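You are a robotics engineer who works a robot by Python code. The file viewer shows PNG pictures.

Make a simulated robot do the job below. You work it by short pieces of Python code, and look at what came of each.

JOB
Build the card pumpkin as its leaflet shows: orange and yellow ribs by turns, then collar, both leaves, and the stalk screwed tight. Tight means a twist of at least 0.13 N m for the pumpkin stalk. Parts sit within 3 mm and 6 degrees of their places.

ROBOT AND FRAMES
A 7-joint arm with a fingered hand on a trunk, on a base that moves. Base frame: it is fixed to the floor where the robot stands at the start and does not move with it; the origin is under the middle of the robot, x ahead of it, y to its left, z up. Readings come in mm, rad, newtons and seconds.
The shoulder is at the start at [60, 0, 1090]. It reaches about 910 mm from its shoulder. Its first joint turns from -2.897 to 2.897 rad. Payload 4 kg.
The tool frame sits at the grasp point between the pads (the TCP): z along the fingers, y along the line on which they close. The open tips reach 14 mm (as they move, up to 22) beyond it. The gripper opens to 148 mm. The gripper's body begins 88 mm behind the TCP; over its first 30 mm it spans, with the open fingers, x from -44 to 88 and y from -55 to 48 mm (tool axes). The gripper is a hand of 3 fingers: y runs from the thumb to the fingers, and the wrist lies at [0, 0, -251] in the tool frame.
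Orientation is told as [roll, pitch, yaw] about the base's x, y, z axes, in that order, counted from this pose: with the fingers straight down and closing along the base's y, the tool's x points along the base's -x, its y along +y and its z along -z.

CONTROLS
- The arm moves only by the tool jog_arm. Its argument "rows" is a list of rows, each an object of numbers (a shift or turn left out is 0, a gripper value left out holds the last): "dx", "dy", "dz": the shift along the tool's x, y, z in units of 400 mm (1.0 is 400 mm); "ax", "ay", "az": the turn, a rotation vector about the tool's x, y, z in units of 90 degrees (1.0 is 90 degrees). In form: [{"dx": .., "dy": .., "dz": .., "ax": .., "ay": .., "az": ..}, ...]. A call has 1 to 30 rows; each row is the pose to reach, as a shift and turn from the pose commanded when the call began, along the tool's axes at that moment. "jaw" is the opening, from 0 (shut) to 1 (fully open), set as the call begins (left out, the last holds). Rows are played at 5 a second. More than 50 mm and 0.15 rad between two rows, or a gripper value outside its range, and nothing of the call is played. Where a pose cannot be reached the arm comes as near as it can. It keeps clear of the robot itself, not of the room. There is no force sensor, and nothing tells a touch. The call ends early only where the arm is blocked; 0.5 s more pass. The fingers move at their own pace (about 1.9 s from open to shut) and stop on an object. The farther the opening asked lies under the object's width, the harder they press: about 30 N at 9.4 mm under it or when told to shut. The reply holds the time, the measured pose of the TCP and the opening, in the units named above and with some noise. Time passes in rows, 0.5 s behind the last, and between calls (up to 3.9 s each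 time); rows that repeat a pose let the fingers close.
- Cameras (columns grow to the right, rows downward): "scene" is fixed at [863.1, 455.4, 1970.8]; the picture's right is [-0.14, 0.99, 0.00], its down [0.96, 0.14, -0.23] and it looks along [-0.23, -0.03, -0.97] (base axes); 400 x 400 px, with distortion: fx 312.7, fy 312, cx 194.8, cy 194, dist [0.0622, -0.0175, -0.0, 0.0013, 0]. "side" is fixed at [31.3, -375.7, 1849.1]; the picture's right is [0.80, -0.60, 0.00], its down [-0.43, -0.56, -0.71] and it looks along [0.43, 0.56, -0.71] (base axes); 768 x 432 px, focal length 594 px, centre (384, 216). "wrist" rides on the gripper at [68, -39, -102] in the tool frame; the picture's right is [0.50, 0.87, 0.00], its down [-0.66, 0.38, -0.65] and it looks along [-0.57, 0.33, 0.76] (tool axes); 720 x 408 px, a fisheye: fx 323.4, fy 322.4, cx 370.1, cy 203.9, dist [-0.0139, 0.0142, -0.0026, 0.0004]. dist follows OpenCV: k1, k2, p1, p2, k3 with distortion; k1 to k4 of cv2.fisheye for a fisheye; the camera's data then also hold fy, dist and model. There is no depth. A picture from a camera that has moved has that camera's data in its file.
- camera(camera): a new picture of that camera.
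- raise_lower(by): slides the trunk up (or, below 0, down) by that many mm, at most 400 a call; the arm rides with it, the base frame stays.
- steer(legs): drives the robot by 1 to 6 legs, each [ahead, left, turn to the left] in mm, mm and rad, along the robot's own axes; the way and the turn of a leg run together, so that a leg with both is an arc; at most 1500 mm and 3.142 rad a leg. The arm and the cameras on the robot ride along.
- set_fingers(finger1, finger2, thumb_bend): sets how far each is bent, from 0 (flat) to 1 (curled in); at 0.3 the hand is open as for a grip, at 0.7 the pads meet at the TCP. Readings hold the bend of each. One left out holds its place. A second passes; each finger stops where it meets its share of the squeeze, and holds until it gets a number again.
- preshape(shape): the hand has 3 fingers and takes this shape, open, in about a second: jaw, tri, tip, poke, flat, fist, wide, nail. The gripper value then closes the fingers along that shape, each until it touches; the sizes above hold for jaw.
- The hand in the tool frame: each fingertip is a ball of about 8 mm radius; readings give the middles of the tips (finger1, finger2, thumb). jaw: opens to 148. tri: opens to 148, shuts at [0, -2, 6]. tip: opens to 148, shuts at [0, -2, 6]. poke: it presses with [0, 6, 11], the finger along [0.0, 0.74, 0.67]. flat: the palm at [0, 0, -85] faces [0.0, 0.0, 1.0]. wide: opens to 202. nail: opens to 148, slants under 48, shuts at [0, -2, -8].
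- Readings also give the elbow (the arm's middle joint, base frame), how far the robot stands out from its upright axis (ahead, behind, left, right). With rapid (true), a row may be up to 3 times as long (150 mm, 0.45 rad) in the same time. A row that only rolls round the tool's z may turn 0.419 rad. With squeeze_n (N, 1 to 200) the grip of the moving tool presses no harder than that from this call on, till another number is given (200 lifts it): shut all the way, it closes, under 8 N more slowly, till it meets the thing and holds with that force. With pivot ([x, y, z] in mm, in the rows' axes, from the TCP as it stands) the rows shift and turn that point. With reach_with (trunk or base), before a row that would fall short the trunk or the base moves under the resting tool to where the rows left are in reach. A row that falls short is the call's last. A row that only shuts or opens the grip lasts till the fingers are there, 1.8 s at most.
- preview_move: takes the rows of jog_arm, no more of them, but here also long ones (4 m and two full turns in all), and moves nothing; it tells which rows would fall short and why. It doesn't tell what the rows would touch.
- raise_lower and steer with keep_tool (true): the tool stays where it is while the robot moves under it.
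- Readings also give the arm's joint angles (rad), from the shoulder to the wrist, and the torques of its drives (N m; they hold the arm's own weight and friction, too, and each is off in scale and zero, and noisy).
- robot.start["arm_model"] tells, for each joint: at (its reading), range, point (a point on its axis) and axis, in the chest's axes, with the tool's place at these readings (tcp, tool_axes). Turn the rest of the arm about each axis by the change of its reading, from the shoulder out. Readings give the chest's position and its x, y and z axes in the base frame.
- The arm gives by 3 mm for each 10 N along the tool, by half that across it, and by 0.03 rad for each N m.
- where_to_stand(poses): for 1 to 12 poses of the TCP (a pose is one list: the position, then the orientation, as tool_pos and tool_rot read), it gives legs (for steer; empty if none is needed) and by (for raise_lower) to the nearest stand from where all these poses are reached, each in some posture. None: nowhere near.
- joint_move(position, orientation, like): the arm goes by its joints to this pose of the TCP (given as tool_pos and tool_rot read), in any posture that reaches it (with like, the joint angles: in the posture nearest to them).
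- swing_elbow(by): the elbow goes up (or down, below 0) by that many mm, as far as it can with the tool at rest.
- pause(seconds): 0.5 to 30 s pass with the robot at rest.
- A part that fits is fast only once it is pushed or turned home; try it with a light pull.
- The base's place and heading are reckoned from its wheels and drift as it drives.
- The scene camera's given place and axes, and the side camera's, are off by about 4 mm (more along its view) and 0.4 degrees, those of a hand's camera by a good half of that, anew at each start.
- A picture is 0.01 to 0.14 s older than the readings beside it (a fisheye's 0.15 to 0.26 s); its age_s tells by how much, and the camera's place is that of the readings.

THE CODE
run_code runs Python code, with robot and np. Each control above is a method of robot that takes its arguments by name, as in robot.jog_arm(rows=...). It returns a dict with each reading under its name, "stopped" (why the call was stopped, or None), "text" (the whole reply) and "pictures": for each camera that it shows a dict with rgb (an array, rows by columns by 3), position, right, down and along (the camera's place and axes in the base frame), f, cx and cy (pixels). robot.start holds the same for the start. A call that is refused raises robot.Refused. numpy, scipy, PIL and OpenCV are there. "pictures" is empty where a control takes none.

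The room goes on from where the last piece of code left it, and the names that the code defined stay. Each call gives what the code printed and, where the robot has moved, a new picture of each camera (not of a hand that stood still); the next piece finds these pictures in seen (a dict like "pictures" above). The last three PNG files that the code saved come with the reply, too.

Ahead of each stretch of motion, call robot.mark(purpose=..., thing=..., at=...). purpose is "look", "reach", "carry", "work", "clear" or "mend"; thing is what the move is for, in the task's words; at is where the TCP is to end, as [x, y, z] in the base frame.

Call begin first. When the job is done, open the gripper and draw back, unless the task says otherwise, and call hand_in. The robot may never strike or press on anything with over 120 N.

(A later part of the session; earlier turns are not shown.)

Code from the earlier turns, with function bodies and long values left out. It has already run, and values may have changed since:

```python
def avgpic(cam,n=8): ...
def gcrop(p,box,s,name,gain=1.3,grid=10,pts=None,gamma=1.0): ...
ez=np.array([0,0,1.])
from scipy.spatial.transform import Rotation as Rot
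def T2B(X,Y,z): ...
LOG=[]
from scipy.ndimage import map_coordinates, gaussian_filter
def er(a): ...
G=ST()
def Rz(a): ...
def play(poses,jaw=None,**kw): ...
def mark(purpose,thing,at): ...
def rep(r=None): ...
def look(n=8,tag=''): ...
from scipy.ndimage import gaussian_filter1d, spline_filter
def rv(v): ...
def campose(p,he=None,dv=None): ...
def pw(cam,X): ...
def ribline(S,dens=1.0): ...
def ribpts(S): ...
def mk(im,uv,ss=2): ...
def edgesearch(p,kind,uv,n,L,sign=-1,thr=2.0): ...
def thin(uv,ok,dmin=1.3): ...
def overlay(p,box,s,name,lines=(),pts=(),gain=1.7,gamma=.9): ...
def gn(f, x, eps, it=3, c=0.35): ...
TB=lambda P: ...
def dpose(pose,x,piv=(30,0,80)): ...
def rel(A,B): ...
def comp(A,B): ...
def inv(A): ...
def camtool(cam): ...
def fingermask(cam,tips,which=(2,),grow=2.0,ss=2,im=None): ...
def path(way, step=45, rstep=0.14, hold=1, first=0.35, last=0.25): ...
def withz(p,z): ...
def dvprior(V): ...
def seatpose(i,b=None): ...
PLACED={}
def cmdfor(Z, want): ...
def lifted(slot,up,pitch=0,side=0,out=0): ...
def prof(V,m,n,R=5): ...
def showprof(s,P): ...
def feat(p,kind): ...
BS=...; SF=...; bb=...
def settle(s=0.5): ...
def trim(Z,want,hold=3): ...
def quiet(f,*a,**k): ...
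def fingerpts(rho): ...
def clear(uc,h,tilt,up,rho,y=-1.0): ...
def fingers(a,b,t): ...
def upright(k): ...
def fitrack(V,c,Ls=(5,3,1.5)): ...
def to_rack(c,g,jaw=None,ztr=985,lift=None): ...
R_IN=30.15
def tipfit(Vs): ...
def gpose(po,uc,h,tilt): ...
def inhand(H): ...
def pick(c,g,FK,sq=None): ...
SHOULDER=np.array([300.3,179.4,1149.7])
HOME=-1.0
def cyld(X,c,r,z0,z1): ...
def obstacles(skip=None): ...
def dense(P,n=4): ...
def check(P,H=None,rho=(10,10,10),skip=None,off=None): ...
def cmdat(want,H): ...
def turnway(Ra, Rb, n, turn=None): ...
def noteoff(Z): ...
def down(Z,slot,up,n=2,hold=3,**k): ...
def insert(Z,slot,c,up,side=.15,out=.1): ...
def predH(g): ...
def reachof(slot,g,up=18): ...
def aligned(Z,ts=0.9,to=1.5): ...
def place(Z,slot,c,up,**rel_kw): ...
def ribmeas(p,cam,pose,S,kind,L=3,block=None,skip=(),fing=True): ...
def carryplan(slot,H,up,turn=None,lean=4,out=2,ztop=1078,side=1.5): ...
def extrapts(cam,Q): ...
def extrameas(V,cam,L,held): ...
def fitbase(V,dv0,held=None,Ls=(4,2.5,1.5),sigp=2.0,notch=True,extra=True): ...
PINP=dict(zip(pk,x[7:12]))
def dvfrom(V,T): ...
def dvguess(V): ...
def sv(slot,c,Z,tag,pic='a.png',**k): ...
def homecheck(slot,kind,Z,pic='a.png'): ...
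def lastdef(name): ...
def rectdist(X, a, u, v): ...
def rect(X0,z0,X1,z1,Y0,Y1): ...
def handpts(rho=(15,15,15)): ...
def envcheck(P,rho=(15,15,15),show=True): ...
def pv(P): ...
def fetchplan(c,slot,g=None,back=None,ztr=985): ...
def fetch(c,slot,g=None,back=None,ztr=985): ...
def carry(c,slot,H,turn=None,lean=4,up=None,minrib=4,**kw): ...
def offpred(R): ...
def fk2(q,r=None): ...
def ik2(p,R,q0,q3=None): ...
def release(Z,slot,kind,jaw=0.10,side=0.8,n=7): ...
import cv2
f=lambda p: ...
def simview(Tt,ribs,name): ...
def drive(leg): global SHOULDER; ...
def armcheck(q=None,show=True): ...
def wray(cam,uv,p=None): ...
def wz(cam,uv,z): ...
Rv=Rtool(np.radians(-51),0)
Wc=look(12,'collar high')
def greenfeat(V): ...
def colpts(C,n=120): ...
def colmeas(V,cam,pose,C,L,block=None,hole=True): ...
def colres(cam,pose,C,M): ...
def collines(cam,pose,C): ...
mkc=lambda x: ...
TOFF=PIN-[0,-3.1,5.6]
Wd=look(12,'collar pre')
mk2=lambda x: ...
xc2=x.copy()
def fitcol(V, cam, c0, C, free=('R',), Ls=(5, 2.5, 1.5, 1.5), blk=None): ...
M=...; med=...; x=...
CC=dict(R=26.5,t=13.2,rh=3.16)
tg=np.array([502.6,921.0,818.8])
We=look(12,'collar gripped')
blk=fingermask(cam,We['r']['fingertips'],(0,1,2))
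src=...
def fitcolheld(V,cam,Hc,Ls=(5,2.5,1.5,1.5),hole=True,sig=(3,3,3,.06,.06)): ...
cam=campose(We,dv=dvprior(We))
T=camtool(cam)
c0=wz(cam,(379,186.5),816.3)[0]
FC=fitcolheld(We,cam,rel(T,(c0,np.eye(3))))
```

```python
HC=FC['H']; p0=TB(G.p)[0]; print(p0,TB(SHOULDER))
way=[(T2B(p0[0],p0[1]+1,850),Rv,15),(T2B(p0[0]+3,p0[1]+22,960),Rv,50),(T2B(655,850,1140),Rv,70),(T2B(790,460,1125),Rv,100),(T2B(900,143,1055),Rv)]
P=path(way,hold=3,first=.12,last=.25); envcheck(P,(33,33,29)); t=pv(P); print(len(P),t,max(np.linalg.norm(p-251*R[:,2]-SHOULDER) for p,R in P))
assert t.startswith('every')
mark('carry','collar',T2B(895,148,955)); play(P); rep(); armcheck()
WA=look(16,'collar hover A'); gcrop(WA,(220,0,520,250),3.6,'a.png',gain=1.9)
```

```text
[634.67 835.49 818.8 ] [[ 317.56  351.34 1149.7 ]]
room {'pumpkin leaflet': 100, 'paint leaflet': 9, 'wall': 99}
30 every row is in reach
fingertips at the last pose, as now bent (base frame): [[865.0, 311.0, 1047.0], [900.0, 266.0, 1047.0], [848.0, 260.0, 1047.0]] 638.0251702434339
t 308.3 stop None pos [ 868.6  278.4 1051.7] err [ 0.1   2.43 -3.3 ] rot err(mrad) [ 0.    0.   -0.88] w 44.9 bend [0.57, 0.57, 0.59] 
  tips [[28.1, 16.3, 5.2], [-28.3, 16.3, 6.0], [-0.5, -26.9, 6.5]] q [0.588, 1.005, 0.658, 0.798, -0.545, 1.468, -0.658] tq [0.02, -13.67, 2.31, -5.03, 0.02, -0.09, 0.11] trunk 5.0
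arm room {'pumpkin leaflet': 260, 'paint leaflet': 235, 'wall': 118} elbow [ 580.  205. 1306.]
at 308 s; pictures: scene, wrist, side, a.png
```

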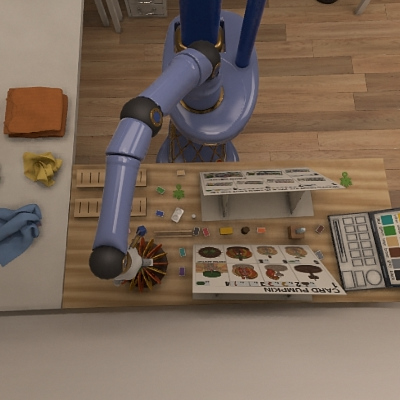

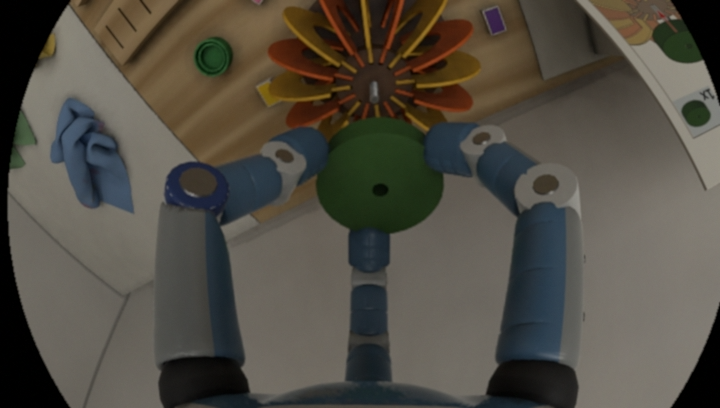

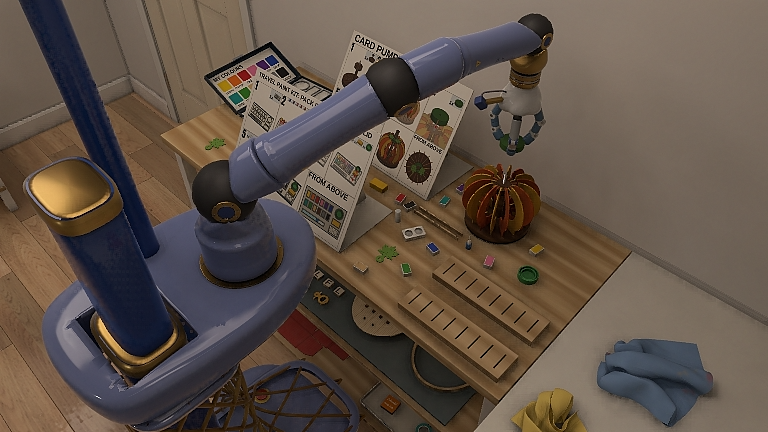

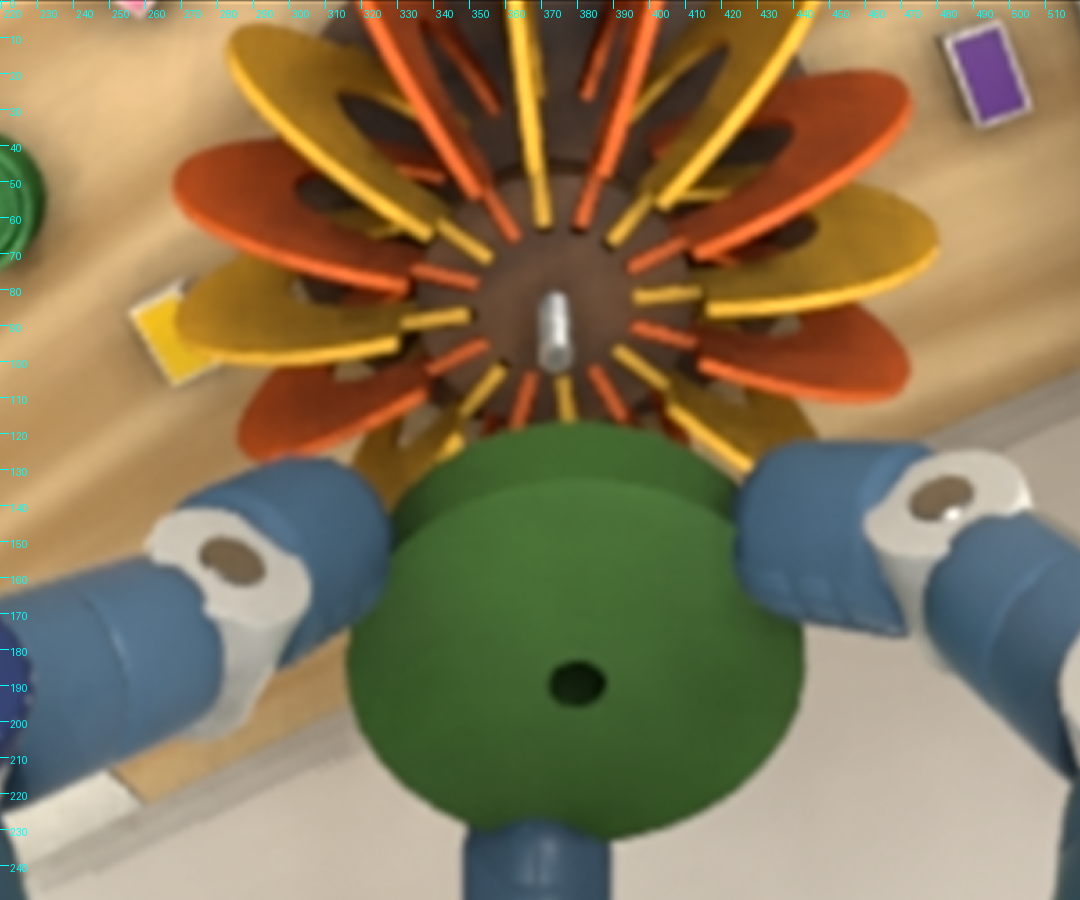

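```python
print(lastdef('extrapts')[1]); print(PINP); print(lastdef('ribpts')[1]); print(lastdef('ribX')[1]); print(lastdef('cylmask')[1]); print(lastdef('dpose')[1]); print(lastdef('thin')); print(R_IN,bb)
P,T_,N_,E_=ribpts(SF); print({k:(int((N_==k).sum()),P[N_==k][0].round(1).tolist(),P[N_==k][-1].round(1).tolist()) for k in dict.fromkeys(N_)})
```

```text
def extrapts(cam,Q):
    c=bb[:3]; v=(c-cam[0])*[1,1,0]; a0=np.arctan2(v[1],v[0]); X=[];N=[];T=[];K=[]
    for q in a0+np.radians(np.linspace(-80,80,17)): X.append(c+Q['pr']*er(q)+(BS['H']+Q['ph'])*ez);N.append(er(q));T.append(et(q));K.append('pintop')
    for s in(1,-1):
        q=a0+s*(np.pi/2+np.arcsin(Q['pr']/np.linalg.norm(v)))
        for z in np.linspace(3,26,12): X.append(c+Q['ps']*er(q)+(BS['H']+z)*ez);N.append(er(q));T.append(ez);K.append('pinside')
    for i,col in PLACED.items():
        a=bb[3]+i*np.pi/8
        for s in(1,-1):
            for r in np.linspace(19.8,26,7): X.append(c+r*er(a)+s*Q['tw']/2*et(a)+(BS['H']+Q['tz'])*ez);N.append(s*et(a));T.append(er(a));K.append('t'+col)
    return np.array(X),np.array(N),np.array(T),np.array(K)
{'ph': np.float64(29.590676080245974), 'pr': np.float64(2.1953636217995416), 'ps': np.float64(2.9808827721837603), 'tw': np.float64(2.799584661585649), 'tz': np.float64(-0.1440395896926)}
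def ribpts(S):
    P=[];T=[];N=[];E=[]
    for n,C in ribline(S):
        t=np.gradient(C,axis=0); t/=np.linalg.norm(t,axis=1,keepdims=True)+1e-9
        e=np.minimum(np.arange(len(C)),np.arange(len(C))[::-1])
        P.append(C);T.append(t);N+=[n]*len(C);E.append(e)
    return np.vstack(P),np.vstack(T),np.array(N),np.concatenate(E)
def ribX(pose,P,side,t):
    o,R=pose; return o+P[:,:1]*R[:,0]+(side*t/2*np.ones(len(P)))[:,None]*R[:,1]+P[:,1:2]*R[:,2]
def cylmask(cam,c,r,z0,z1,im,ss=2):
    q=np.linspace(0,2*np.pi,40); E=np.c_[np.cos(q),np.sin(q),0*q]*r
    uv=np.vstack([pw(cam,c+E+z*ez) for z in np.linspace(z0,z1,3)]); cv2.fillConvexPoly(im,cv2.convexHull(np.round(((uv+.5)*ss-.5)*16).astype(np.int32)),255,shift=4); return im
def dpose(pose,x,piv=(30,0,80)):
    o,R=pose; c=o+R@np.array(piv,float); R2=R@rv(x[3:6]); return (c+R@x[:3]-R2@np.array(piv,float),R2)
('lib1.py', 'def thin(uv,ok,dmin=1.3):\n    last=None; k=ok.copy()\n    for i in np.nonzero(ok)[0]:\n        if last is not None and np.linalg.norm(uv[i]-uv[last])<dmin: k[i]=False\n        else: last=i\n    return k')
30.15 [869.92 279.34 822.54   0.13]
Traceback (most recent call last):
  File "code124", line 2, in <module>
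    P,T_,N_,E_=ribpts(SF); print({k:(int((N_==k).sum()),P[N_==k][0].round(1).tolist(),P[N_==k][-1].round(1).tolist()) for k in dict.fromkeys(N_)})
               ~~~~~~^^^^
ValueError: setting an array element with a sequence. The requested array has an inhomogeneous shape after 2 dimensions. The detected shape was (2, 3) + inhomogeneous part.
at 308 s; pictures: none, as the robot has not moved
```

```python
d=lastdef('ribline'); print(d[1] if d else None)
import traceback
try: ribpts(SF)
except Exception: traceback.print_exc()
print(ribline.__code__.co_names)
```

```text
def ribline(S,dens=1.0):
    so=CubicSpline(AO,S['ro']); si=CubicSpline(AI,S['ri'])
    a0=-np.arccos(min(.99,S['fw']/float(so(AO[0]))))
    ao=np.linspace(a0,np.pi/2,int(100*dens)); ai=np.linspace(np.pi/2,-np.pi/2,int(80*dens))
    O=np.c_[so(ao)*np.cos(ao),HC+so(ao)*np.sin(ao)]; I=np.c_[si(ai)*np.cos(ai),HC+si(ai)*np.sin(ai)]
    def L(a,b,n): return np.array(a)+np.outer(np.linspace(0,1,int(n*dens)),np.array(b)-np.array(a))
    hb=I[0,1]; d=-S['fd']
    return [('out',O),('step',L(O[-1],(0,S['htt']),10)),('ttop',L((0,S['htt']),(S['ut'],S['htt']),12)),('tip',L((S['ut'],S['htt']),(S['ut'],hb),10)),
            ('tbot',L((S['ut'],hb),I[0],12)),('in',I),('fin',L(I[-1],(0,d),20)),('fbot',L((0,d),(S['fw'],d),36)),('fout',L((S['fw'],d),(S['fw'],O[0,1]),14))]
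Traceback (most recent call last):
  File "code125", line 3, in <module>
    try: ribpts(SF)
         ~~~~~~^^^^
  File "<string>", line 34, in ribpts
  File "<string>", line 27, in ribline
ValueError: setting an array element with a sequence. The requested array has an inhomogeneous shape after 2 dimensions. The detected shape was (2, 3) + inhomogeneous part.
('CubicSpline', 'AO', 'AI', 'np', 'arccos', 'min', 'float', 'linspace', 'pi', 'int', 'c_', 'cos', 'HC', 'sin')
at 308 s; pictures: none, as the robot has not moved
```

```python
HCOL=FC['H']
HC=61.
src='''
from matplotlib_free import *
'''
src='''
_P,_T,_N,_E=ribpts(SF); _nu=np.c_[_T[:,1],-_T[:,0]]
_ras=np.zeros((600,400),np.uint8); cv2.fillPoly(_ras,[np.round(np.c_[(_P[:,0]+20)*4,(_P[:,1]+15)*4]).astype(np.int32)],255); _ras=cv2.dilate(_ras,np.ones((3,3),np.uint8))
def pkpose(i,J):
    o,R=seatpose(i); j=J[i]; return dpose((o+(HOME-.4)*ez,R),np.array([j[0],j[1],j[2],0,0,j[3]]),(-7,0,100))
def hidden(cam,X,J,own):
    # is the way from the camera to each point cut by a rib, the hub or the pin
    c=cam[0]; h=np.zeros(len(X),bool)
    for i in range(16):
        o,R=pkpose(i,J); a=R.T@(c-o); b=(X-o)@R
        for y in(-1.6,1.6):
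            t=(y-a[1])/(b[:,1]-a[1]+1e-9); Q=a+t[:,None]*(b-a); u=np.round((Q[:,0]+20)*4).astype(int); v=np.round((Q[:,2]+15)*4).astype(int)
            ok=(t>0)&(t<1)&(u>=0)&(u<400)&(v>=0)&(v<600)&(own!=i)&(np.linalg.norm(Q-b,axis=1)>1.5); ok[ok]=_ras[v[ok],u[ok]]>0; h|=ok
    for z,r in [(BS['H'],BS['Rh']+.5),(BS['H']-13,BS['Rh']+.5)]+[(BS['H']+k,3.8) for k in range(2,31,3)]:
        t=(bb[2]+z-c[2])/(X[:,2]-c[2]); Q=c+t[:,None]*(X-c); h|=(t>0)&(t<.985)&(np.linalg.norm(Q[:,:2]-bb[:2],axis=1)<r)&(own!=-2)
    return h
def pkX(M,J,S):
    X=M['X0'].copy()
    for i in range(16):
        s=M['rib']==i
        if s.any():
            o,R=pkpose(i,J); Y=M['X0'][s]*[S[0],1,1]+[0,1,0]*(M['sg'][s]*S[1])[:,None]; X[s]=o+Y@R.T
    return X
def pkmeas(V,cam,J,S,L,blk=None,hub=True):
    out=[]
    def add(X0,X,Tn,Nn,rib,sg,kind,name):
        uv=pw(cam,X); tg=pw(cam,X+.2*Tn)-uv; tg/=np.linalg.norm(tg,axis=1,keepdims=True)+1e-12; n=np.c_[tg[:,1],-tg[:,0]]; n*=np.sign((n*(pw(cam,X+.2*Nn)-uv)).sum(1))[:,None]
        ok=(uv[:,1]>4)&(uv[:,1]<404)&(uv[:,0]>40)&(uv[:,0]<690); own=np.full(len(X),rib)
        dist=np.linalg.norm(X-cam[0],axis=1)[:,None]
        for k in(0,2.5):
            Xo=cam[0]+wray(cam,uv+k*n)*dist; ok&=~hidden(cam,Xo,J,own)
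        if blk is not None:
            for k in(-2.5,0,3): ok&=mk(blk,uv+k*n)==0
        ok=thin(uv,ok,1.6)
        if not ok.any(): return
        uv,n=uv[ok],n[ok]
        if kind in'oy':
            d,g,b,fi,fo=edgesearch(V,kind,uv,n,L,-1,1.5); g&=(fo<.45*fi+2)&(fi>7)
        else:
            d,g,b,fi,fo=edgesearch(V,'l',uv,n,L,1 if kind=='+' else -1,2.5)
        k=g.sum(); out.append(dict(X0=X0[ok][g],m=(uv+d[:,None]*n)[g],n=n[g],rib=np.full(k,rib),sg=(sg*np.ones(len(ok)))[ok][g],name=np.full(k,name)))
    for i in range(16):
        o,R=pkpose(i,J); C=R.T@(cam[0]-o); near=np.sign(C[1]); vis=((C[[0,2]]-_P)*_nu).sum(1)>0
        strip=(_N=='out')&(_E>1)&(_P[:,0]<36)&(_P[:,1]>80)&vis
        def go(sel,side,Nn,sg,kind,name):
            if sel.any():
                X0=np.c_[_P[sel,0],(side*SF['t']/2*np.ones(len(_P)))[sel],_P[sel,1]]; X=o+(X0*[S[0],1,1]+[0,sg*S[1],0])@R.T
                add(X0,X,np.c_[_T[sel,0],0*_T[sel,0],_T[sel,1]]@R.T,Nn[sel]@R.T,i,sg,kind,name)
        for s in(1,-1): go(strip,s,np.tile([0,s,0.],(len(_P),1)),s,'-','strip')
        N3=np.c_[_nu[:,0],0*_nu[:,0],_nu[:,1]]
        go((_N=='out')&(_E>1)&(_P[:,0]>=36),np.where(vis,-near,near),N3,0,PLACED[i],'sil')
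        if hub:
            for s in(1,-1):
                X0=np.c_[np.linspace(-11,-4,7),np.full(7,s*SF['t']/2),np.full(7,SF['htt'])]; X=o+(X0+[0,s*S[1],0])@R.T
                add(X0,X,np.tile(R[:,0],(7,1)),np.tile(s*R[:,1],(7,1)),i,s,'-','tongue')
    if hub:
        q=bb[3]+(np.arange(16)[:,None]+[.33,.42,.5,.58,.67]).ravel()*np.pi/8; e=np.array([er(k) for k in q]); X=bb[:3]+BS['Rh']*e+BS['H']*ez; f=((cam[0]-X)*e).sum(1)>0
        add(X[f],X[f],np.cross(ez,e)[f],e[f],-1,0,'-','hubrim') if f.any() else None
        E=pinmeas(V,cam,L,blk)
        if E is not None: out.append(E)
    return {k:np.concatenate([o[k] for o in out]) for k in out[0]}
def pinmeas(V,cam,L,blk,zmin=3):
    X,N,T,K=extrapts(cam,PINP); s=np.char.startswith(K,'pin')&(X[:,2]>bb[2]+BS['H']+zmin-.01); X,N,T,K=X[s],N[s],T[s],K[s]
    uv=pw(cam,X); tg=pw(cam,X+.2*T)-uv; tg/=np.linalg.norm(tg,axis=1,keepdims=True); n=np.c_[tg[:,1],-tg[:,0]]; n*=np.sign((n*(pw(cam,X+.2*N)-uv)).sum(1))[:,None]
    ok=(uv[:,1]>4)
    if blk is not None:
        for k in(-3,0,3): ok&=mk(blk,uv+k*n)==0
    if 'Fp' not in V:
        I=V['f32'].astype(float); Y=I@[.299,.587,.114]; Jm=I+(gaussian_filter(Y,1.1)-Y)[...,None]; V['Fp']=Jm[...,2]-.68*Jm[...,0]; V['Fps']=spline_filter(V['Fp'],3)
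    d,g,b,fi,fo=edgesearch(V,'p',uv,n,L,-1,1.5); ok&=g&(fo<.5*fi+2); k=ok.sum()
    return dict(X0=X[ok],m=(uv+d[:,None]*n)[ok],n=n[ok],rib=np.full(k,-2),sg=np.zeros(k),name=K[ok]) if k else None
def pkres(cam,M,J,S): return ((pw(cam,pkX(M,J,S))-M['m'])*M['n']).sum(1)
def heldmask(V,cam,Hc=None):
    z=fingermask(cam,V['r']['fingertips'],(0,1,2))
    if Hc is not None:
        po=comp(camtool(cam),Hc); Pc,Nc,Kc=colpts(dict(CC,R=CC['R']+.8)); uv=pw(cam,po[0]+Pc@po[1].T)
        cv2.fillConvexPoly(z,cv2.convexHull(np.round(((uv+.5)*2-.5)*16).astype(np.int32)),255,shift=4)
    return z
def pkfit(V,dv0,J,S,maskf,Ls=(4,2.5,1.5),hub=True,sigp=8,tilt=(.0007,0),sigt=.0015):
    x=np.array(dv0,float)
    for L in Ls:
        cam=campose(V,dv=x); M=pkmeas(V,cam,J,S,L,maskf(V,cam),hub); X=pkX(M,J,S)
        f=lambda x:(((pw(campose(V,dv=x),X)-M['m'])*M['n']).sum(1),np.r_[(x[:3]-dv0[:3])/sigp,(x[3:5]-tilt)/sigt,(x[5]-dv0[5])/.03])
        x,Cv=gn(f,x,1e-4,3,c=.35 if L<2.6 else 1.5)
    d=f(x)[0]; return dict(dv=x,cam=campose(V,dv=x),M=M,d=d,med=np.median(np.abs(d)),n=len(d),sd=np.sqrt(np.diag(Cv)))
'''
open('lib36.py','w').write(src); exec(src)
PJ=np.zeros((16,4)); PJ[:,0]=.2; PS=np.array([1.,0.])
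cam=campose(WA,dv=dvprior(WA)); c=wz(cam,(372.3,84),bb[2]+BS['H'])[0]; print('hub centre',c,'old',bb[:2])
best=[]
for yaw in (-.04,-.025,-.01,.005,.02):
    # camera turned about the pumpkin's axis
    t=bb[:3]*[1,1,0]+Rz(yaw)@(cam[0]-c*[1,1,0]); dv0=np.r_[t-campose(WA)[0],0,0,yaw]
    F=pkfit(WA,dv0,PJ,PS,lambda V,c:heldmask(V,c,HCOL)); print(yaw,F['dv']*[1,1,1,1e3,1e3,1e3],F['n'],round(F['med'],3)); best.append(F)
FA=min(best,key=lambda F:F['med'])
overlay(WA,(250,0,500,140),5,'a.png',[],[(FA['M']['m'],(0,255,0)),(pw(FA['cam'],pkX(FA['M'],PJ,PS)),(0,255,255))],gain=1.9)
for k in dict.fromkeys(FA['M']['name']): s=FA['M']['name']==k; print(k,s.sum(),np.median(FA['d'][s]).round(2),np.median(np.abs(FA['d'][s])).round(2))
```

```text
hub centre [869.04 278.91 928.04] old [869.92 279.34]
-0.04 [  0.17  -0.89  -0.4    2.34   0.4  -12.63] 832 0.212
-0.025 [  0.17  -0.89  -0.4    2.35   0.4  -12.62] 832 0.212
-0.01 [  0.17  -0.89  -0.4    2.36   0.4  -12.62] 832 0.212
0.005 [  0.17  -0.89  -0.41   2.37   0.39 -12.61] 832 0.212
0.02 [  0.16  -0.89  -0.41   2.37   0.39 -12.6 ] 833 0.211
tongue 124 -0.07 0.22
strip 475 -0.16 0.19
sil 179 0.02 0.21
hubrim 17 -0.51 0.51
pintop 14 -0.53 0.53
pinside 24 0.15 0.37
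at 308 s; pictures: a.png
```

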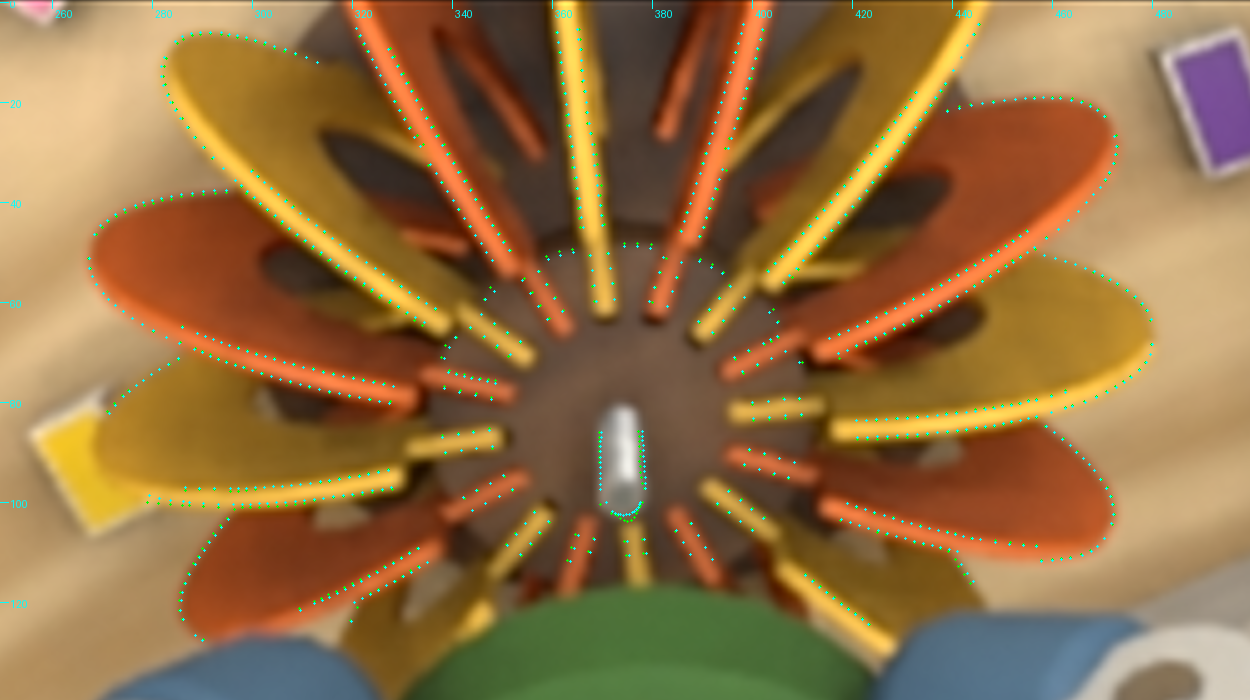

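```python
src='''
def pkbundle(Vs,Fs,J,S,maskfs,hubs,Ls=(1.5,1.5),sigp=8,tilt=(.001,0.)):
    n=len(Vs); x=np.r_[J.ravel(),S[1],np.concatenate([F['dv'] for F in Fs])]; x0=x.copy()
    un=lambda x:(x[:64].reshape(16,4),np.array([1.,x[64]]),x[65:].reshape(n,6))
    for L in Ls:
        J,S,D=un(x); Ms=[pkmeas(V,campose(V,dv=d),J,S,L,mf(V,campose(V,dv=d)),h) for V,d,mf,h in zip(Vs,D,maskfs,hubs)]
        def f(x):
            J,S,D=un(x); D0=un(x0)[2]
            return np.concatenate([pkres(campose(V,dv=d),M,J,S) for V,d,M in zip(Vs,D,Ms)]),np.r_[((J-[.2,0,0,0])/[.6,.12,.25,.006]).ravel(),S[1]/.3,((D[:,:3]-D0[:,:3])/sigp).ravel(),((D[:,3:5]-tilt)/.0015).ravel(),(D[:,5]-D0[:,5])/.03]
        x,Cv=gn(f,x,1e-4,2)
    J,S,D=un(x); out=[]
    for V,d,M in zip(Vs,D,Ms):
        r=pkres(campose(V,dv=d),M,J,S); out.append(dict(dv=d,cam=campose(V,dv=d),M=M,d=r,med=np.median(np.abs(r)),n=len(r)))
    return J,S,out
PINTOP=lambda:bb[:3]+(BS['H']+PINP['ph'])*ez
def colerr(po):
    b=po[0]-CC['t']*po[1][:,2]; return b-PINTOP(),np.degrees(po[1][:2,2])
'''
open('lib37.py','w').write(src); exec(src)
mf=lambda V,c:heldmask(V,c,HCOL)
PJ,PS,(FA,)=pkbundle([WA],[FA],PJ,PS,[mf],[True]); print(FA['dv']*[1,1,1,1e3,1e3,1e3],FA['med'],PS); print(PJ.T)
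FC=fitcolheld(WA,FA['cam'],HCOL); HCOL=FC['H']; print('collar in hand',HCOL[0],FC['med'],FC['n'],'off pin',colerr(FC['pose']))
for k in dict.fromkeys(FA['M']['name']): s=FA['M']['name']==k; print(k,s.sum(),np.median(FA['d'][s]).round(2),np.median(np.abs(FA['d'][s])).round(2))
overlay(WA,(280,90,470,270),5,'a.png',collines(FA['cam'],FC['pose'],CC),[(FC['M']['m'],(255,255,0))])
```

```text
[  0.56  -0.9   -1.1    2.09   1.11 -11.83] 0.09617606755796257 [1.   0.09]
[[ 0.2   0.04  0.06 -0.29  0.16  0.17  0.2   0.2   0.24 -0.55 -0.31  0.93 -0.04  0.25  0.2   0.2 ]
 [ 0.    0.09 -0.01 -0.05 -0.05 -0.04 -0.05  0.01 -0.1   0.09 -0.1   0.01 -0.01  0.04 -0.06 -0.05]
 [-0.   -0.13 -0.    0.05  0.06  0.05  0.02  0.   -0.08  0.1  -0.2   0.06 -0.03  0.04 -0.03  0.01]
 [-0.   -0.    0.    0.    0.    0.   -0.   -0.   -0.    0.    0.01  0.01 -0.   -0.    0.    0.  ]]
collar in hand [-1.86  5.68  2.36] 0.1332154992869823 125 off pin (array([ 2.48,  0.65, 78.85]), array([0.35, 0.31]))
tongue 128 0.09 0.15
strip 474 -0.01 0.08
sil 179 0.03 0.08
hubrim 16 -0.47 0.47
pintop 14 -0.54 0.54
pinside 24 0.16 0.24
at 308 s; pictures: a.png
```

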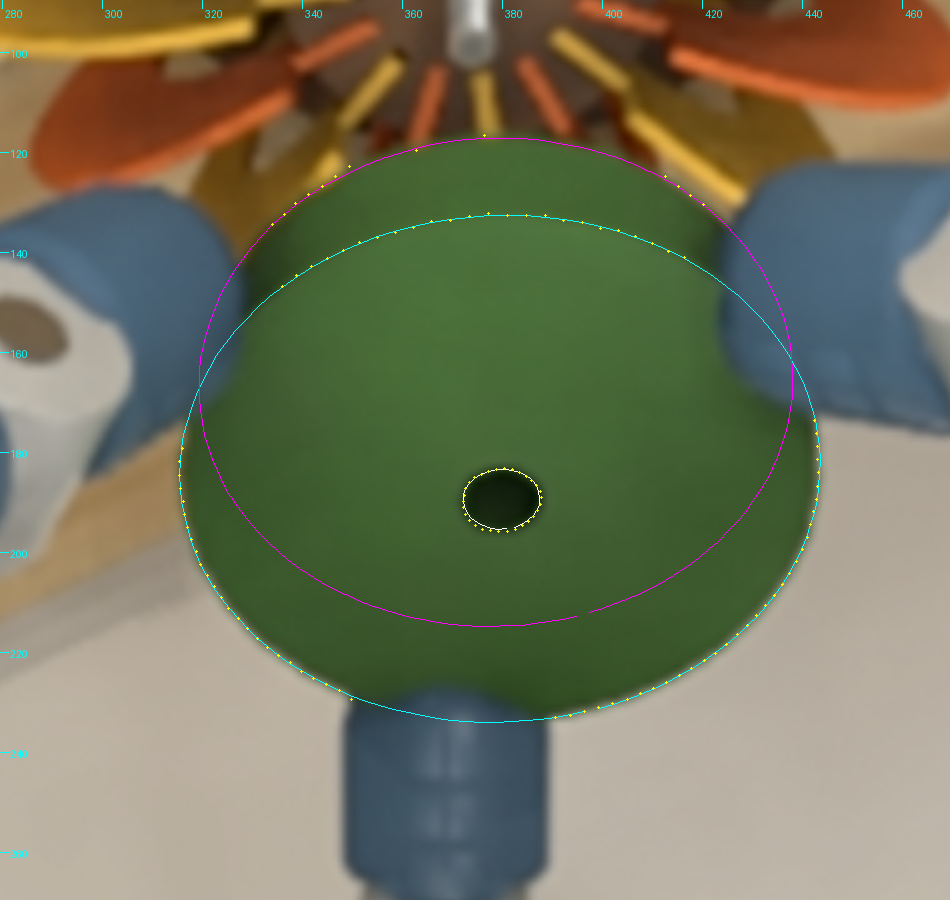

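```python
e,_=colerr(FC['pose']); tg=G.p-e+[0,0,4.]
mark('carry','collar',tg-22*ez)
play(path([(tg,Rv)],hold=3,first=.3,last=.15)); rep()
def colsurvey(tag,Fprev,Vprev,n=16):
    global HCOL
    V=look(n,tag); T0=comp(comp(V['cmd'],inv(Vprev['cmd'])),camtool(Fprev['cam'])); dv0=dvfrom(V,T0)
    F=pkfit(V,dv0,PJ,PS,mf,Ls=(4,2.5,1.5,1.5),sigp=2,tilt=(.0012,.0005)); C=fitcolheld(V,F['cam'],HCOL,Ls=(4,2.5,1.5,1.5)); HCOL=C['H']
    print('pumpkin n',F['n'],'med %.2f'%F['med'],'vs expected',(F['dv']-dv0)*[1,1,1,1e3,1e3,1e3],'sd',F['sd'][:3],'| collar',C['n'],'%.2f'%C['med'],HCOL[0],'off pin',colerr(C['pose']))
    overlay(V,(230,0,530,250),4,'a.png',collines(F['cam'],C['pose'],CC),[(F['M']['m'],(0,255,0)),(C['M']['m'],(255,255,0))],gain=1.9)
    return V,F,C
WB,FB2,CB=colsurvey('collar hover B',FA,WA)
for k in dict.fromkeys(FB2['M']['name']): s=FB2['M']['name']==k; print(k,s.sum(),np.median(FB2['d'][s]).round(2),np.median(np.abs(FB2['d'][s])).round(2))
```

```text
t 310.0 stop None pos [866.3 276.5 976.9] err [ 0.29  1.17 -3.25] rot err(mrad) [ 0.    0.   -0.88] w 45.2 bend [0.57, 0.57, 0.59] 
  tips [[26.3, 16.6, 5.4], [-28.3, 16.3, 6.0], [-0.1, -26.9, 4.8]] q [0.634, 1.066, 0.675, 0.942, -0.606, 1.297, -0.604] tq [-0.19, -13.86, 2.84, -4.97, 0.06, -0.03, 0.05] trunk 5.0
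pumpkin n 666 med 0.16 vs expected [ 0.72 -0.71 -0.14  0.45 -0.48 -0.57] sd [0.15 0.11 0.07] | collar 111 0.12 [-2.23  6.08  2.46] off pin (array([ 1.26, -0.74,  3.79]), array([0.46, 0.24]))
sil 216 -0.01 0.19
strip 342 0.09 0.12
tongue 95 0.29 0.31
hubrim 13 -0.75 0.75
at 310 s; pictures: scene, wrist, side, a.png
```

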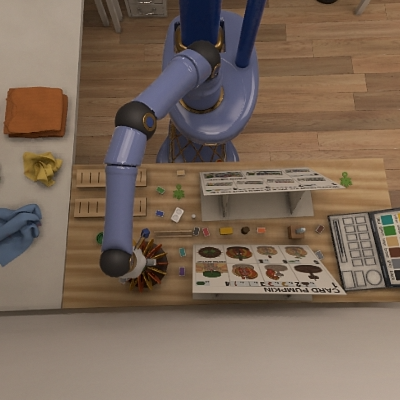

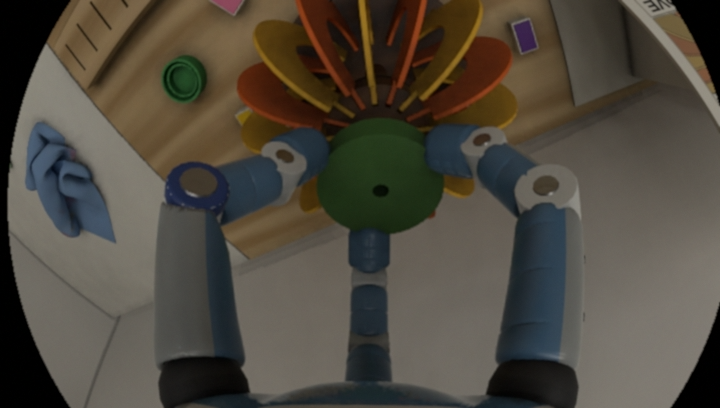

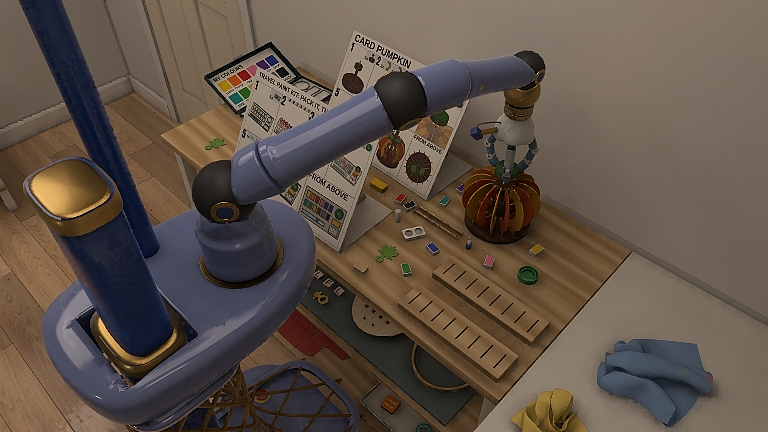

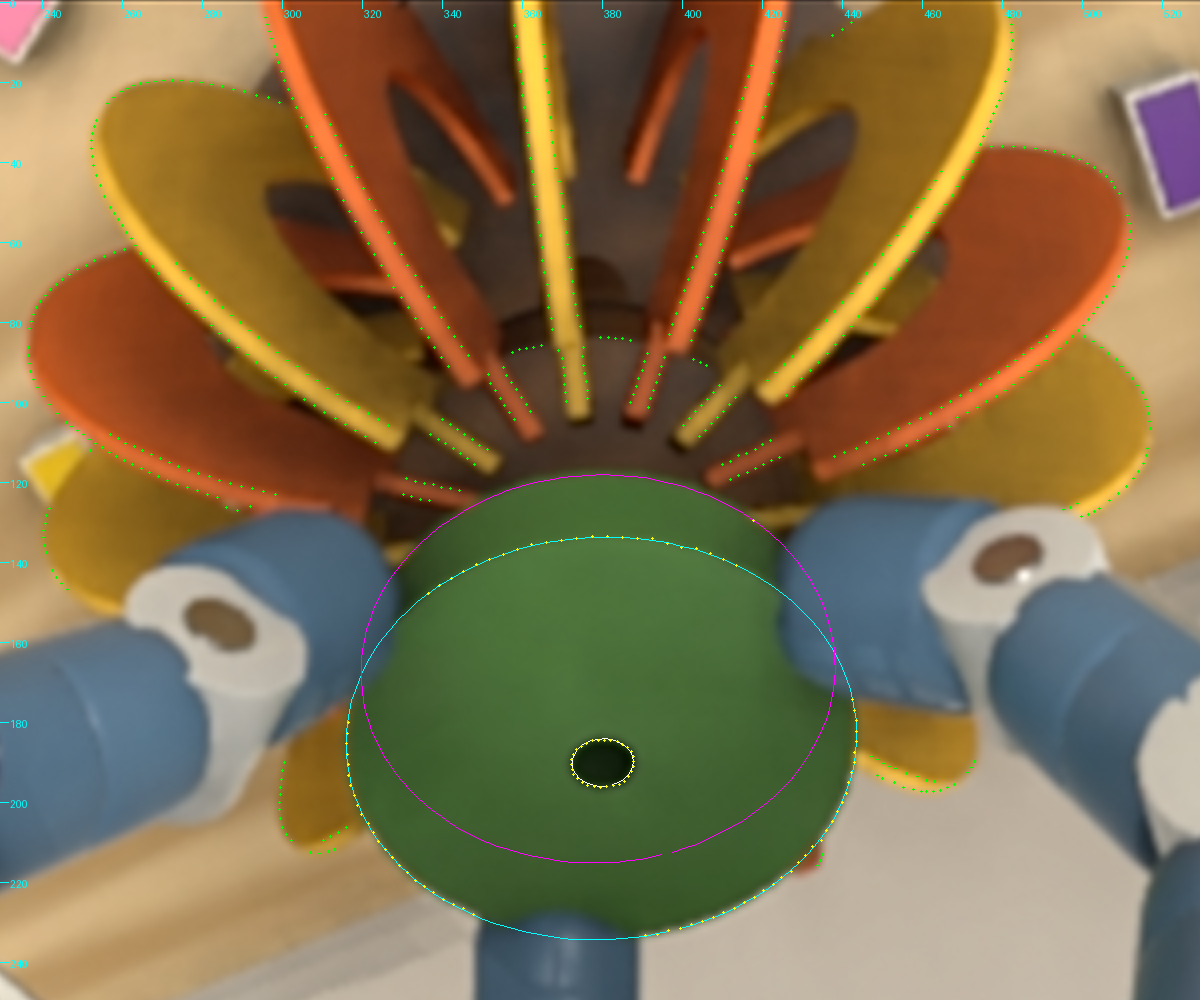

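```python
PJ,PS,(FA,FB2)=pkbundle([WA,WB],[FA,FB2],PJ,PS,[mf,mf],[True,True]); print(FA['med'],FB2['med'],PS)
for V,F in((WA,FA),(WB,FB2)): print('tool-cmd',camtool(F['cam'])[0]-V['cmd'][0])
e,tl=colerr(comp(camtool(FB2['cam']),HCOL)); print(e,tl)
q=G.p-e*[1,1,0]; mark('work','collar',q-9*ez)
play([(q-z*ez,Rv) for z in(1.0,2.0,3.5,5.5,7.5,e[2]+5,e[2]+5,e[2]+5,e[2]+5)]); rep()
WC,FC2,CC2=colsurvey('collar on pin',FB2,WB)
```

```text
0.1095710145468102 0.11858849684242775 [1.   0.05]
tool-cmd [-1.38  2.01 -3.29]
tool-cmd [-0.63  1.31 -3.29]
[ 1.49 -0.75  3.54] [0.52 0.27]
t 311.9 stop None pos [865.2 278.7 970.6] err [ 0.68  2.62 -1.  ] rot err(mrad) [-2.18 -0.48 -0.88] w 45.2 bend [0.57, 0.57, 0.59] 
  tips [[26.9, 16.8, 5.2], [-27.8, 16.9, 5.5], [-0.1, -26.9, 4.8]] q [0.635, 1.068, 0.67, 0.967, -0.607, 1.276, -0.593] tq [-1.57, -13.39, 3.8, -4.62, 0.92, -0.27, 0.03] trunk 5.0
pumpkin n 659 med 0.11 vs expected [ 0.02  0.88  1.1  -0.98  0.72 -0.42] sd [0.12 0.09 0.06] | collar 110 0.12 [-2.15  6.06  2.35] off pin (array([-0.19,  0.75, -3.83]), array([0.79, 0.5 ]))
at 312 s; pictures: scene, wrist, side, a.png
```

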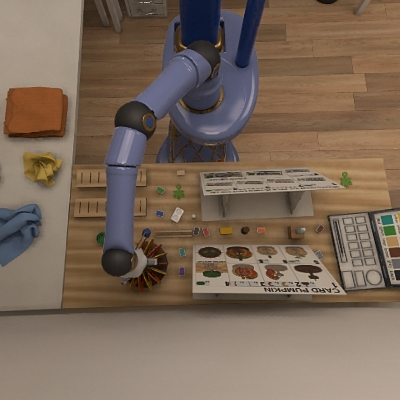

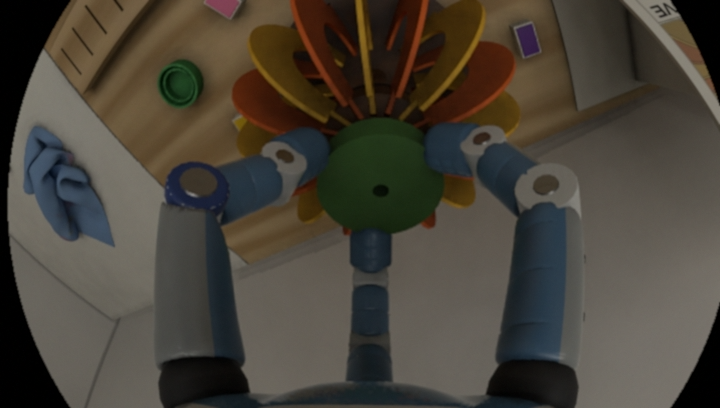

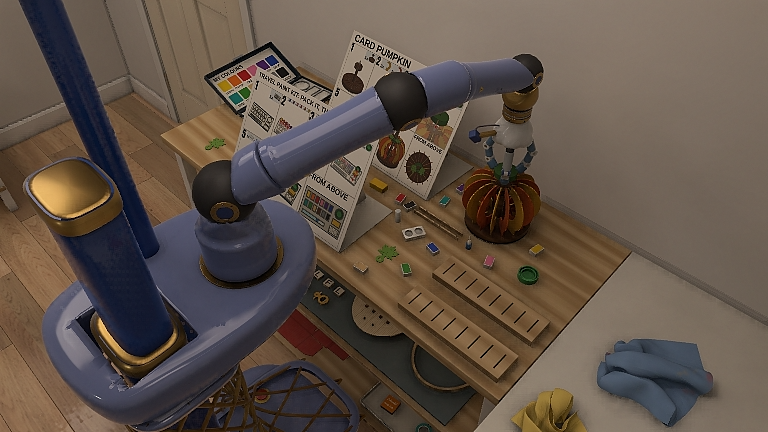

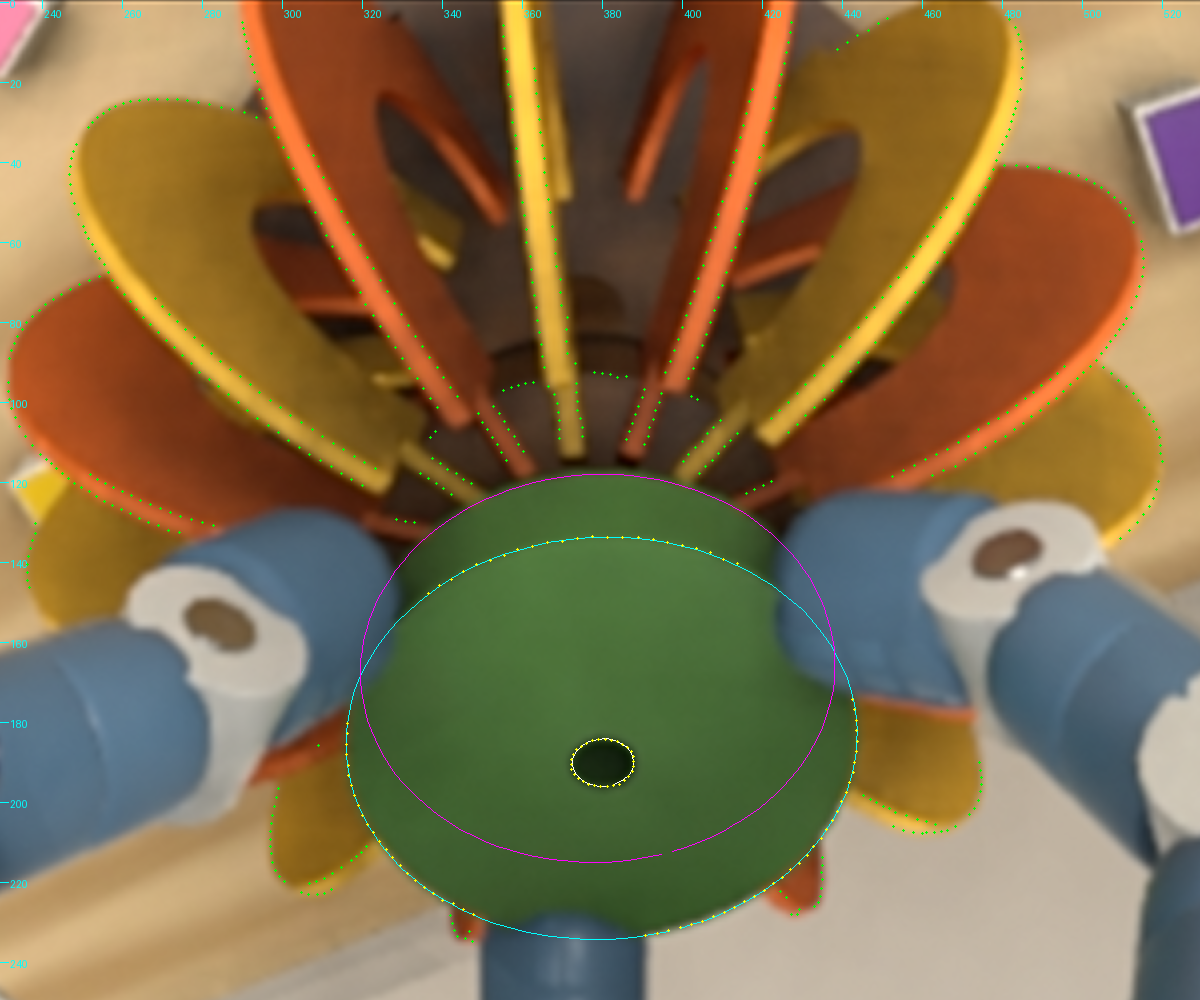

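```python
src='''
def jac(q):
    p,R,_=fk2(q); Jm=np.zeros((6,7))
    for i in range(7):
        d=np.array(q,float); d[i]+=1e-5; p2,R2,_=fk2(d); Jm[:3,i]=(p2-p)/1e-5/1000; Jm[3:,i]=Rot.from_matrix(R2@R.T).as_rotvec()/1e-5
    return Jm
def force(dt,q=None):
    Jm=jac(G.last['joint angles'] if q is None else q); w=1/np.array([.15,.25,.15,.18,.06,.06,.03])
    F=np.linalg.lstsq(-Jm[:3].T*w[:,None],np.array(dt)*w,rcond=None)[0]; return F,(np.array(dt)+Jm[:3].T@F).round(2)
def tq(n=1):
    return np.mean([robot.camera(camera='scene')['joint torques'] for i in range(n)],0)
'''
open('lib38.py','w').write(src); exec(src)
r=robot.camera(camera='scene'); print([k for k in r]); 
t0=np.array(LOG[-2]['joint torques']); t1=np.array(LOG[-1]['joint torques']); print(t0,t1,force(t1-t0))
if 'joint torques' in r:
    T_=np.array([robot.camera(camera='scene')['joint torques'] for i in range(10)]); print(T_.mean(0),T_.std(0),force(T_.mean(0)-t0))
gcrop(WC,(355,165,405,215),14,'a.png',gain=3.5); gcrop(WB,(355,165,405,215),14,'b.png',gain=3.5)
D5=avgpic('side',12); gcrop(D5,(465,140,545,250),8,'c.png',gain=1.9)
```

```text
['stopped', 'text', 'taken', 'pictures']
[ -0.19 -13.86   2.84  -4.97   0.06  -0.03   0.05] [ -1.57 -13.39   3.8   -4.62   0.92  -0.27   0.03] (array([-0.58, -2.75,  0.54]), array([ 0.34,  0.02, -0.21, -0.2 ,  0.21, -0.04, -0.02]))
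at 312 s; pictures: a.png, b.png, c.png
```

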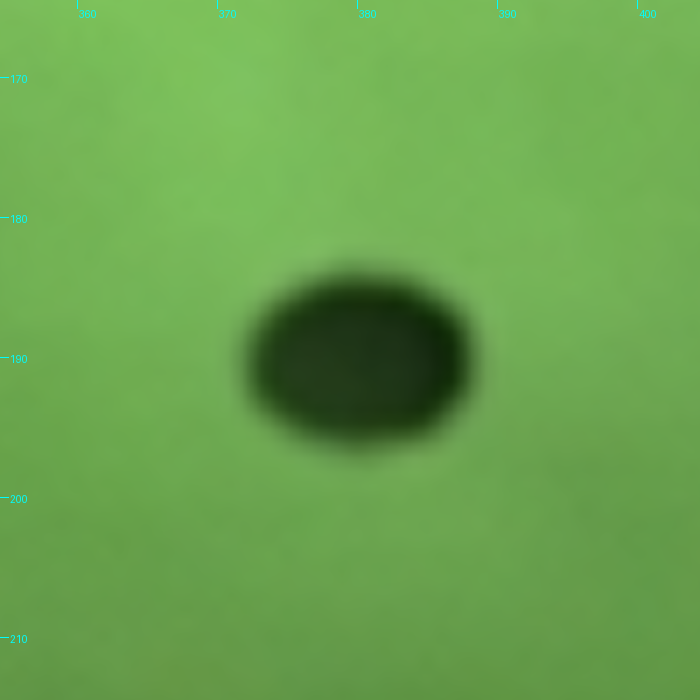

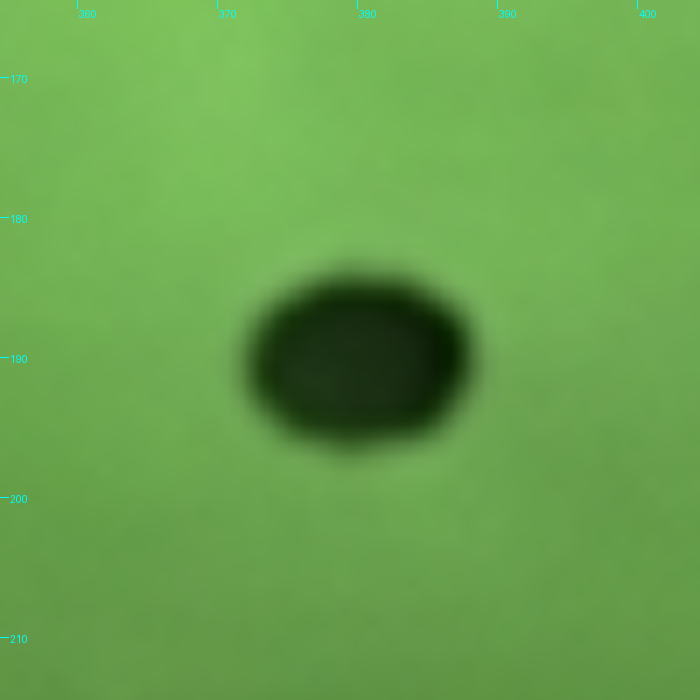

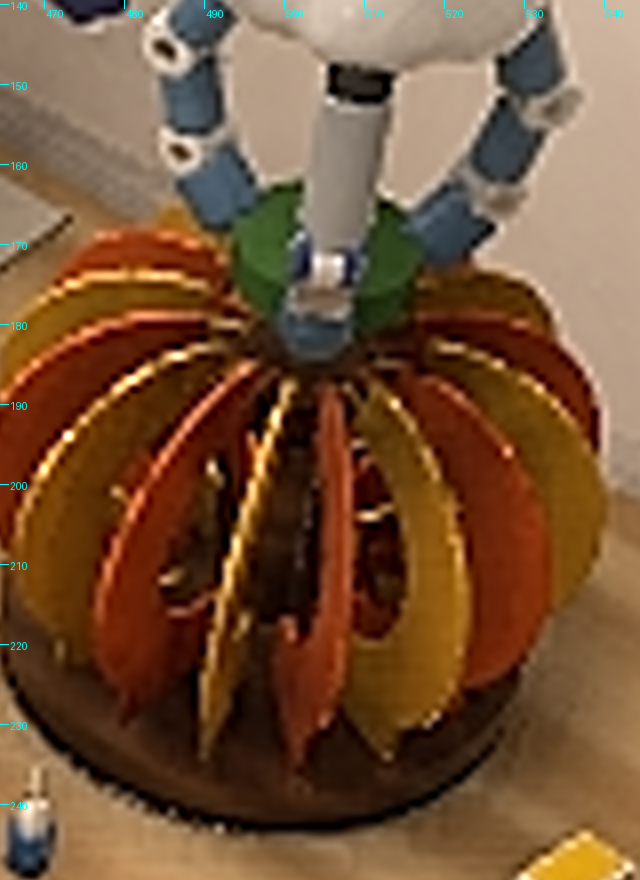

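```python
TQ0=t0.copy()
q=G.p+[-.1,-.9,0]; mark('work','collar',q-14.5*ez)
r=play([(q-z*ez,Rv) for z in(.5,2.5,6,10,13,14.3,14.3,14.3,14.3)]); rep(); print(force(np.array(r['joint torques'])-TQ0))
WD,FD2,CD2=colsurvey('collar down',FC2,WC)
```

```text
t 313.8 stop None pos [865.2 278.  953.7] err [ 0.78  2.82 -3.6 ] rot err(mrad) [ 0.    0.   -0.88] w 44.5 bend [0.57, 0.57, 0.59] 
  tips [[26.9, 16.8, 5.2], [-27.8, 16.9, 5.5], [-0.7, -26.9, 6.4]] q [0.635, 1.087, 0.661, 0.976, -0.613, 1.246, -0.593] tq [-0.2, -13.74, 3.06, -4.99, 0.09, -0.2, 0.05] trunk 5.0
(array([-0.63, -0.12,  0.29]), array([ 0.14,  0.05,  0.13,  0.05,  0.01, -0.01, -0.  ]))
pumpkin n 665 med 0.13 vs expected [ 0.29  0.19 -1.4   1.21 -0.79  1.14] sd [0.1  0.07 0.05] | collar 91 0.14 [-1.81  5.95  1.98] off pin (array([ -0.18,   0.57, -19.12]), array([0.73, 0.  ]))
at 314 s; pictures: scene, wrist, side, a.png
```

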